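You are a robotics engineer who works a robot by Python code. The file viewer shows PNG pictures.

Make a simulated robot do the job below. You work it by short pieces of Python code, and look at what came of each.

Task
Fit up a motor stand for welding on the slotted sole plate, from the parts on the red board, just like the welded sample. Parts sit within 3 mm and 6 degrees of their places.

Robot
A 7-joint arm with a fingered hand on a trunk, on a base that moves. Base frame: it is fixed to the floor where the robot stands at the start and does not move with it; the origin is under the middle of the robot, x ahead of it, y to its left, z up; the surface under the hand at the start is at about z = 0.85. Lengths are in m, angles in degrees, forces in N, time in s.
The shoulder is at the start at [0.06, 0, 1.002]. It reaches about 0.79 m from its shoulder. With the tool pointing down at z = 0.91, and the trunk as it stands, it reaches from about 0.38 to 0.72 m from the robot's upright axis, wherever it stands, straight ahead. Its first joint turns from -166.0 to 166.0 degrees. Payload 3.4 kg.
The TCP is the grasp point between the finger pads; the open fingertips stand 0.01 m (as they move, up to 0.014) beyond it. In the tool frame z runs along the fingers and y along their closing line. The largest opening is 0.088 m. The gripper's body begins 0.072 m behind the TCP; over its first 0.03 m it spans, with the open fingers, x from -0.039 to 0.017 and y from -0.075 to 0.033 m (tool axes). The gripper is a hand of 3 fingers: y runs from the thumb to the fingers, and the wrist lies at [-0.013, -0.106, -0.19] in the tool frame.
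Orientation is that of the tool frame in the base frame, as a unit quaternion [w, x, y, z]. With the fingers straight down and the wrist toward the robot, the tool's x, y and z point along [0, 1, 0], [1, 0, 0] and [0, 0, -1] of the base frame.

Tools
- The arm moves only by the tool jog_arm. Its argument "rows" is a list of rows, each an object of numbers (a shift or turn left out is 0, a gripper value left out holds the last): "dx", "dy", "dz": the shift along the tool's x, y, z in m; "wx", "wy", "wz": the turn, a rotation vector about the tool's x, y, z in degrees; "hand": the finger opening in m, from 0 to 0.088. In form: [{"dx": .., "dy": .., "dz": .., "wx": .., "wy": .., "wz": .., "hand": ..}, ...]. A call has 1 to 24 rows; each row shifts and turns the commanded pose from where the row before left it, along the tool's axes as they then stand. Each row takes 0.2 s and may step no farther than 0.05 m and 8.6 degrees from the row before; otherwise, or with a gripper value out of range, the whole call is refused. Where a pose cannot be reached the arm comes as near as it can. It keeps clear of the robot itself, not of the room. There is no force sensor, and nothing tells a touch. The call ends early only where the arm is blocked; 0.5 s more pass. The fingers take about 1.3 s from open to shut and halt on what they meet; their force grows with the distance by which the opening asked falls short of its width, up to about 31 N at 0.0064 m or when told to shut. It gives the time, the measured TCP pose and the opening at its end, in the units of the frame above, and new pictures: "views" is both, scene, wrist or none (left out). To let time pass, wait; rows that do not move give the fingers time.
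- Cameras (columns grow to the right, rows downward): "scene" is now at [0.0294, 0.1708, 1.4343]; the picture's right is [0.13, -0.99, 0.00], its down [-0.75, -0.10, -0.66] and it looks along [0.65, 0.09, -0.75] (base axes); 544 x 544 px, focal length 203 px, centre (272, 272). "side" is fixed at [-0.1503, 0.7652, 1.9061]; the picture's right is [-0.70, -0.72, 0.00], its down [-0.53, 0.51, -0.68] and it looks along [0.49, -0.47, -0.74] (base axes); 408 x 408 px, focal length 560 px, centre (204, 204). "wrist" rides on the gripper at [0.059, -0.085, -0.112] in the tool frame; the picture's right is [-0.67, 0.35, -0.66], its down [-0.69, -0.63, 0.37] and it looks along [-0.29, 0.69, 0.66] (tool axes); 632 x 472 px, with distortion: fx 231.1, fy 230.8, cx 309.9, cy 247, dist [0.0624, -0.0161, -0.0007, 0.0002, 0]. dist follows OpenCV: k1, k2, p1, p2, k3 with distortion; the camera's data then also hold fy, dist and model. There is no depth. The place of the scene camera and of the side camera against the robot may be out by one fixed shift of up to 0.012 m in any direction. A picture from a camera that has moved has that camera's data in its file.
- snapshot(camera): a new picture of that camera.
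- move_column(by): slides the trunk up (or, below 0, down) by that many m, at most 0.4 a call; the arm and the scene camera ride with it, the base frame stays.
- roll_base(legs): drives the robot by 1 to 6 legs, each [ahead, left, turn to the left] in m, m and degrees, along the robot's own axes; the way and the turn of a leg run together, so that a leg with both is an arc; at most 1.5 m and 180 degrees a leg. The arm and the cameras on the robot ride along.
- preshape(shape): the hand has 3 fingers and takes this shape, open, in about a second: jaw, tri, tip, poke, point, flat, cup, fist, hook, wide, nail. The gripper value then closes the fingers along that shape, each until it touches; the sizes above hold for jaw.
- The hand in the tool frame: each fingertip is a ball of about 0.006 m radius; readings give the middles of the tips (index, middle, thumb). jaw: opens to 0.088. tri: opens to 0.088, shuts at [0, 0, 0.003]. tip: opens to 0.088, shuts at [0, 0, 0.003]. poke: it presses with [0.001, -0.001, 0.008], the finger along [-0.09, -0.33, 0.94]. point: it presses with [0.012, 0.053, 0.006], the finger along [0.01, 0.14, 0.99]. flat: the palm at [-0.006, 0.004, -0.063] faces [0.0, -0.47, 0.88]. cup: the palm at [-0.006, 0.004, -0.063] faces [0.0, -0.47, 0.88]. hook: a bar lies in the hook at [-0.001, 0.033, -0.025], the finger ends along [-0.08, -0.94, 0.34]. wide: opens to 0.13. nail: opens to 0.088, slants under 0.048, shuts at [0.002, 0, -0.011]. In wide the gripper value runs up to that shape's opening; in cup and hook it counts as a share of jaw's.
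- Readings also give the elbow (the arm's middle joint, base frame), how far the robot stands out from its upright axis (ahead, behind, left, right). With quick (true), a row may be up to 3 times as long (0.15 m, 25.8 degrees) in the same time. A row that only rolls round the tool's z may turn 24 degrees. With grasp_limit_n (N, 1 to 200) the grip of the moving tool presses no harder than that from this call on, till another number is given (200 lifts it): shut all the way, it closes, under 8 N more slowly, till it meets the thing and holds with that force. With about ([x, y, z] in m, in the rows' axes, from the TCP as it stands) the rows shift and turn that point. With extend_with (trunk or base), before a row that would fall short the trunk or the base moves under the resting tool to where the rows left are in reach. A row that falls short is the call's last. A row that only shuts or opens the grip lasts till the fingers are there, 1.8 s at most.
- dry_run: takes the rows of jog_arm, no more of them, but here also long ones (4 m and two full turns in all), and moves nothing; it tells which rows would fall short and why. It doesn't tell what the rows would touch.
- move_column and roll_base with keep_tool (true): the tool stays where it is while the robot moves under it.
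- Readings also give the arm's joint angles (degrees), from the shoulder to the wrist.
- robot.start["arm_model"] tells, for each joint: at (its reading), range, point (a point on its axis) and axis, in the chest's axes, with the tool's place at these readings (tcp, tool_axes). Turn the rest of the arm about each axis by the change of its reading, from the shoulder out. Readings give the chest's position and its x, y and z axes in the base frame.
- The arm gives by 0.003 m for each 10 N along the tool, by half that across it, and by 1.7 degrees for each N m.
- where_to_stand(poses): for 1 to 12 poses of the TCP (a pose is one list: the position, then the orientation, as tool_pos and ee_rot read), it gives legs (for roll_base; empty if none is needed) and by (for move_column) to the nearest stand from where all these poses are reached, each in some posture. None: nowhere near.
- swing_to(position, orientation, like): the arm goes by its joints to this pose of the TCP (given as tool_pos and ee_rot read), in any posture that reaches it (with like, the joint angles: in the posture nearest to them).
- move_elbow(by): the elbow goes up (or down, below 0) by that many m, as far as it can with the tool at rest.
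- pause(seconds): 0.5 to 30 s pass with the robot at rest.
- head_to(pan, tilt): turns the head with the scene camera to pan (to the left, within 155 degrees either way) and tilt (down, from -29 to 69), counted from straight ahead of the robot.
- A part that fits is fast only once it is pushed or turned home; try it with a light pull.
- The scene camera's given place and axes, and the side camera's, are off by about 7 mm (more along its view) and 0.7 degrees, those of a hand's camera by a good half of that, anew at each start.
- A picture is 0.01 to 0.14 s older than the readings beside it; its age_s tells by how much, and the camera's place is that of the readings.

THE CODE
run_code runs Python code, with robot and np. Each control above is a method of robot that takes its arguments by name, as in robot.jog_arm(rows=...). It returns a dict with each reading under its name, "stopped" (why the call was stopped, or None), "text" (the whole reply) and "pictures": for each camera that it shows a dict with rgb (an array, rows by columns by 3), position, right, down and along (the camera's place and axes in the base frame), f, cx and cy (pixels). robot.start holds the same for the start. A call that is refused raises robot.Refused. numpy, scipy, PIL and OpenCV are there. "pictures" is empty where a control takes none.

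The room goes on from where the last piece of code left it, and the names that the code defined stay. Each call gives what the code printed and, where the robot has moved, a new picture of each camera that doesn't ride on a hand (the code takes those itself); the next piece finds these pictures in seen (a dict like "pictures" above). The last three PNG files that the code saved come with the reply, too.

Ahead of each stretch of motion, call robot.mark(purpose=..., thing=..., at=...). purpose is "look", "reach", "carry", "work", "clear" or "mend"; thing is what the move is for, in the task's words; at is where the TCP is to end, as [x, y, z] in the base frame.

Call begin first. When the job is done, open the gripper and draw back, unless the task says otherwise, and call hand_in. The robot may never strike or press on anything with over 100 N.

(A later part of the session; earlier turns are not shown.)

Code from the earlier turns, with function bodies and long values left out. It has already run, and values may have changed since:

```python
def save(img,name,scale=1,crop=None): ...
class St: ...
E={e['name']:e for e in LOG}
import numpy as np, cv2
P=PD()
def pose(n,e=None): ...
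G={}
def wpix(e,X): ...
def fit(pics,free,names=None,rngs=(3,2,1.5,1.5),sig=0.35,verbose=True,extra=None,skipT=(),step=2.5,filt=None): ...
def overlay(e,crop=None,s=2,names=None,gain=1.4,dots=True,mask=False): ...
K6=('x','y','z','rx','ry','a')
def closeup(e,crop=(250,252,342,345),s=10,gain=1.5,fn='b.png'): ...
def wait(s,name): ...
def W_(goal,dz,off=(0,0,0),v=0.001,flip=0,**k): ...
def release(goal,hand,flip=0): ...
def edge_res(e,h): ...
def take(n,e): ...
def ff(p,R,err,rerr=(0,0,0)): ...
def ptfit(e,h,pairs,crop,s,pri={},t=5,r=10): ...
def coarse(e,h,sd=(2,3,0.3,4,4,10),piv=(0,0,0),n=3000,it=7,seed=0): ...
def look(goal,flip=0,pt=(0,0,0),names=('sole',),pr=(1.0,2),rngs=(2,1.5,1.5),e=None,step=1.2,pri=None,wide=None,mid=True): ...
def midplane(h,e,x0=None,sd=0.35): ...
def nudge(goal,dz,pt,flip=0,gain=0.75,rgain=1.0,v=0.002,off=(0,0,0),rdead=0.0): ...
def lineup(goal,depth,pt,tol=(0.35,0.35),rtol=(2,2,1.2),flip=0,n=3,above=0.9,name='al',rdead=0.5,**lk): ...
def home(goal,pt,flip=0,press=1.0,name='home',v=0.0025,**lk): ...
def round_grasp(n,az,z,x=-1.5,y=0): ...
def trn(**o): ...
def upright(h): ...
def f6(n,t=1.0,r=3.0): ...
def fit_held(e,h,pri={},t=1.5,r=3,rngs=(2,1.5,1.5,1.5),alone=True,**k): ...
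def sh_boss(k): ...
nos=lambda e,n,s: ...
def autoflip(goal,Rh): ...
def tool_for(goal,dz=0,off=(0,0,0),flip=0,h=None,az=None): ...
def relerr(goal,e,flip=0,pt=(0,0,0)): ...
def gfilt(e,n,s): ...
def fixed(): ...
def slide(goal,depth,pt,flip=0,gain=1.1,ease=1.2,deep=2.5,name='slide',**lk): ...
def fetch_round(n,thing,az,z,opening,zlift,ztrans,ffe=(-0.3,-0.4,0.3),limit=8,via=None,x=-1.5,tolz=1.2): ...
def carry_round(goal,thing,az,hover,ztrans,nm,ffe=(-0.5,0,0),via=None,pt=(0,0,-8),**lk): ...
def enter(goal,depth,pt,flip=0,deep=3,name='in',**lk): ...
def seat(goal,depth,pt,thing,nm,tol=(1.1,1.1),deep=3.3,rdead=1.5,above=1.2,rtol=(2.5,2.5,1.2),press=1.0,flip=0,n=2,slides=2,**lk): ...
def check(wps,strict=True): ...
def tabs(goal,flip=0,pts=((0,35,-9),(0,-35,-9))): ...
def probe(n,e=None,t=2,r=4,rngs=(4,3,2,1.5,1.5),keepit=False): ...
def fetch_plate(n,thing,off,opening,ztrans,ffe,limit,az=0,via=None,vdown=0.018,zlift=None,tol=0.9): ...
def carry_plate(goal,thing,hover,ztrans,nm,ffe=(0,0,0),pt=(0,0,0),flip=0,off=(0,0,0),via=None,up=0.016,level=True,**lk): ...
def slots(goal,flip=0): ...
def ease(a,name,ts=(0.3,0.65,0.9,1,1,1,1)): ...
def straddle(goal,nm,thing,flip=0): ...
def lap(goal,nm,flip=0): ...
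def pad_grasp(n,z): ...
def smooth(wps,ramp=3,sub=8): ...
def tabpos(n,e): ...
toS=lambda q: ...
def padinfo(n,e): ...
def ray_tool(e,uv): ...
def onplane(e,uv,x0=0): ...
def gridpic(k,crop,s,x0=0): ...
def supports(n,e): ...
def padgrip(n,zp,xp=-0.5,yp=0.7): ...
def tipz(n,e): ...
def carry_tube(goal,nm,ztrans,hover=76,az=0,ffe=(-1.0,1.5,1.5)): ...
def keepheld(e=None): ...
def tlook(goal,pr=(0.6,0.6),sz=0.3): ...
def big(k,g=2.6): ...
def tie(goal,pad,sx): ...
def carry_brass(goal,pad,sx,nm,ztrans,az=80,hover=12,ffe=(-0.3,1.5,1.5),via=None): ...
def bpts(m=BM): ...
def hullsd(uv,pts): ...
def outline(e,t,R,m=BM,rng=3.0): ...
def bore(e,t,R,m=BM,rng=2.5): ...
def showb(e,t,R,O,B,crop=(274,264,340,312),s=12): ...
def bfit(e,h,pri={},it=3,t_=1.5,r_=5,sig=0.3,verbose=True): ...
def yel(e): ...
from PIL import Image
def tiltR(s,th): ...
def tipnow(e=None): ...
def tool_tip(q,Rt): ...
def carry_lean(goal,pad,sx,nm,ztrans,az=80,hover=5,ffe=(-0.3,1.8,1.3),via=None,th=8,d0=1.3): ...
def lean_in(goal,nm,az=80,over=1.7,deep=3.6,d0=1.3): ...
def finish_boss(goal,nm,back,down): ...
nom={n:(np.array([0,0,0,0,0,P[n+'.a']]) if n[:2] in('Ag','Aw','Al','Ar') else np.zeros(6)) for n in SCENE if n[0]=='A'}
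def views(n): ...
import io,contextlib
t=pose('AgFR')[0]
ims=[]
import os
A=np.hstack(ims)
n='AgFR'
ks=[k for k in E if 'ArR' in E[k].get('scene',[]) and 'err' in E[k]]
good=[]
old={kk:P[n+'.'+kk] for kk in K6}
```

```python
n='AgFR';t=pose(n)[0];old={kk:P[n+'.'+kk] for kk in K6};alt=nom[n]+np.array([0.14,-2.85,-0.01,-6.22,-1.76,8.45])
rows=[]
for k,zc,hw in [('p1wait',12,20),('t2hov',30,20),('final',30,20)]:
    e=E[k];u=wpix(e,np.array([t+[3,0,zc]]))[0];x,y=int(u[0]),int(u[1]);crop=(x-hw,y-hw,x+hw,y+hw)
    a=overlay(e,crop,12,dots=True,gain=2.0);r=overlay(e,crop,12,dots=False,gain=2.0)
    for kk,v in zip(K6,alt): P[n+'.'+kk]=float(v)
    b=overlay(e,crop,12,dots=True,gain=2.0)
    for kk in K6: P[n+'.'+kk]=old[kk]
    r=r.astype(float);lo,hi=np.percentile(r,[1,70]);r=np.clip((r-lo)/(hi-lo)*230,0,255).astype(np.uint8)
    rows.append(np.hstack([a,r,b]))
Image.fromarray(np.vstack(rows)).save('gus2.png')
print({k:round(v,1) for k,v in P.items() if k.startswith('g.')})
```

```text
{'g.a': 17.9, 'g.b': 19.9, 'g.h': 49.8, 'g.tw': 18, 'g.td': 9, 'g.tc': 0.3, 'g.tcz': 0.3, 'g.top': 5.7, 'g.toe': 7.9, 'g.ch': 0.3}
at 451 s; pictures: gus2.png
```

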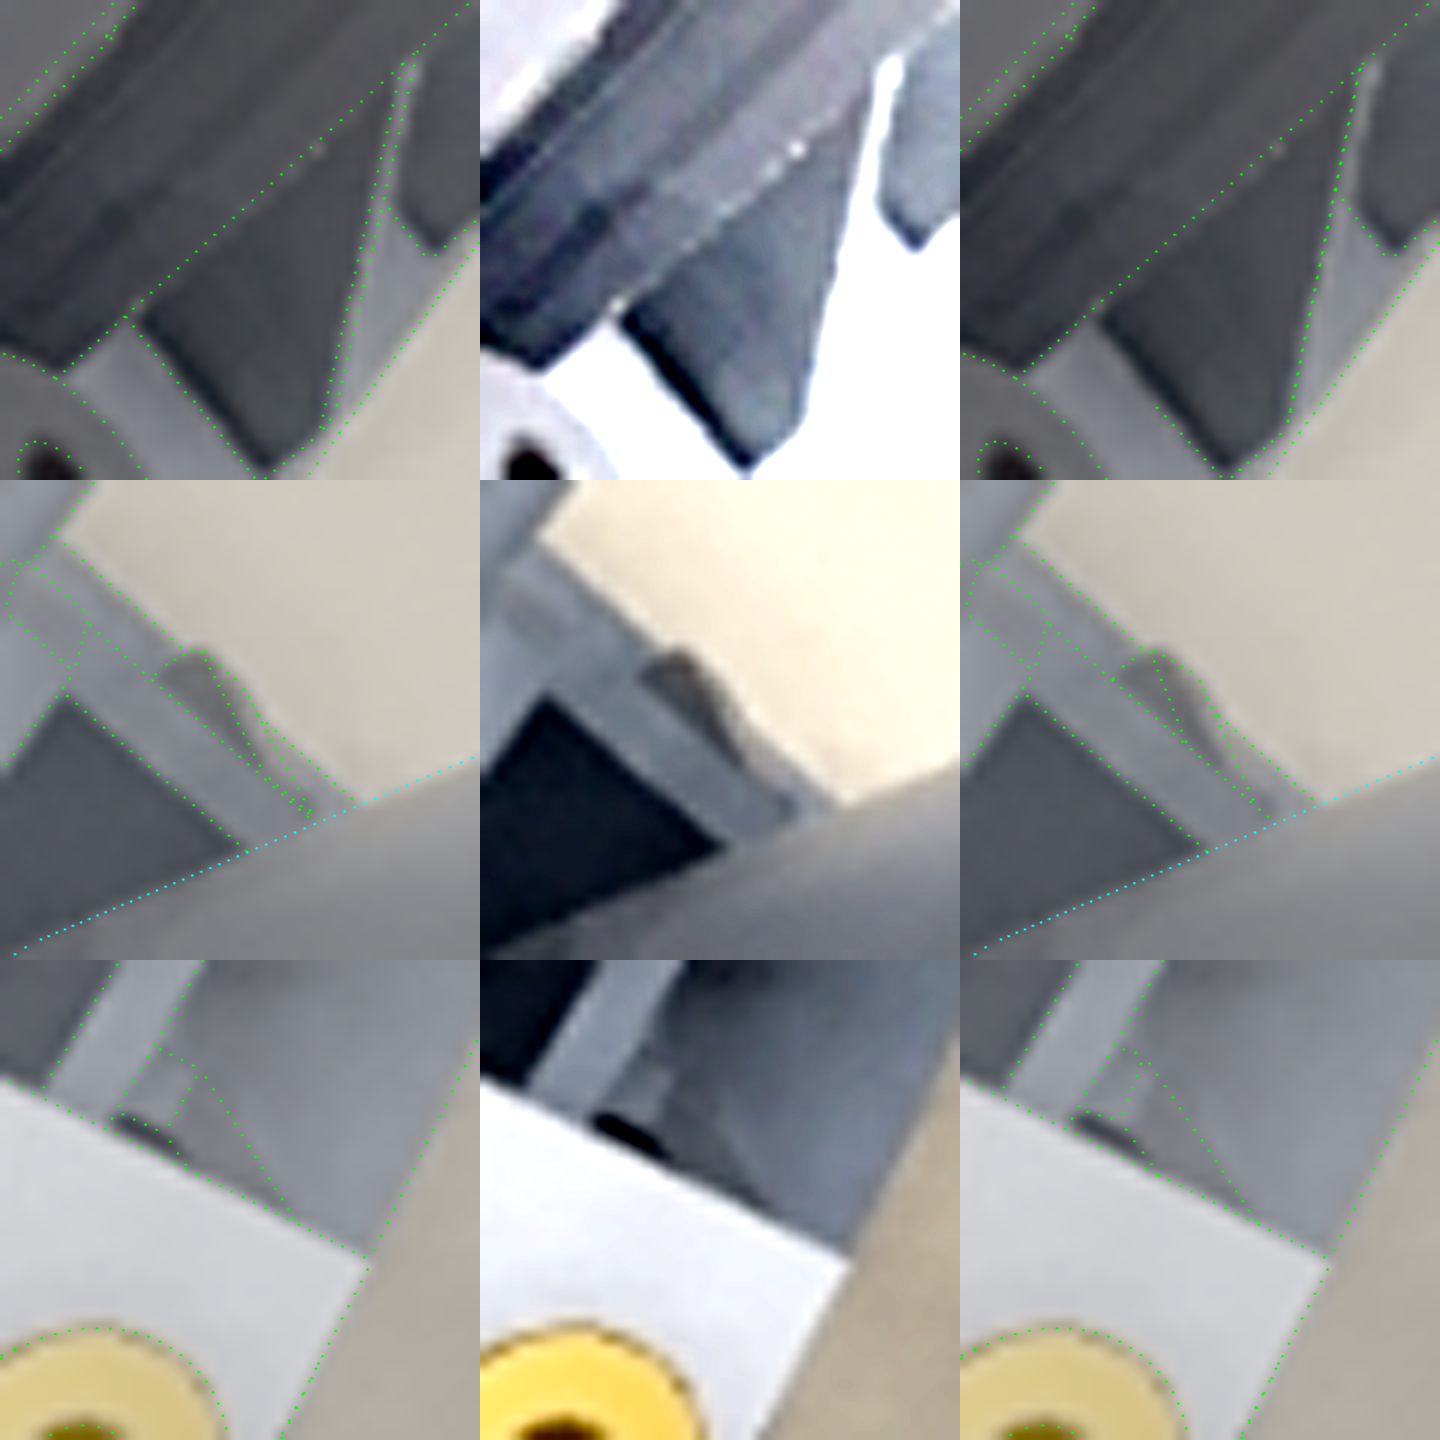

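Request:
hand_in()

```text
Handed in.
```

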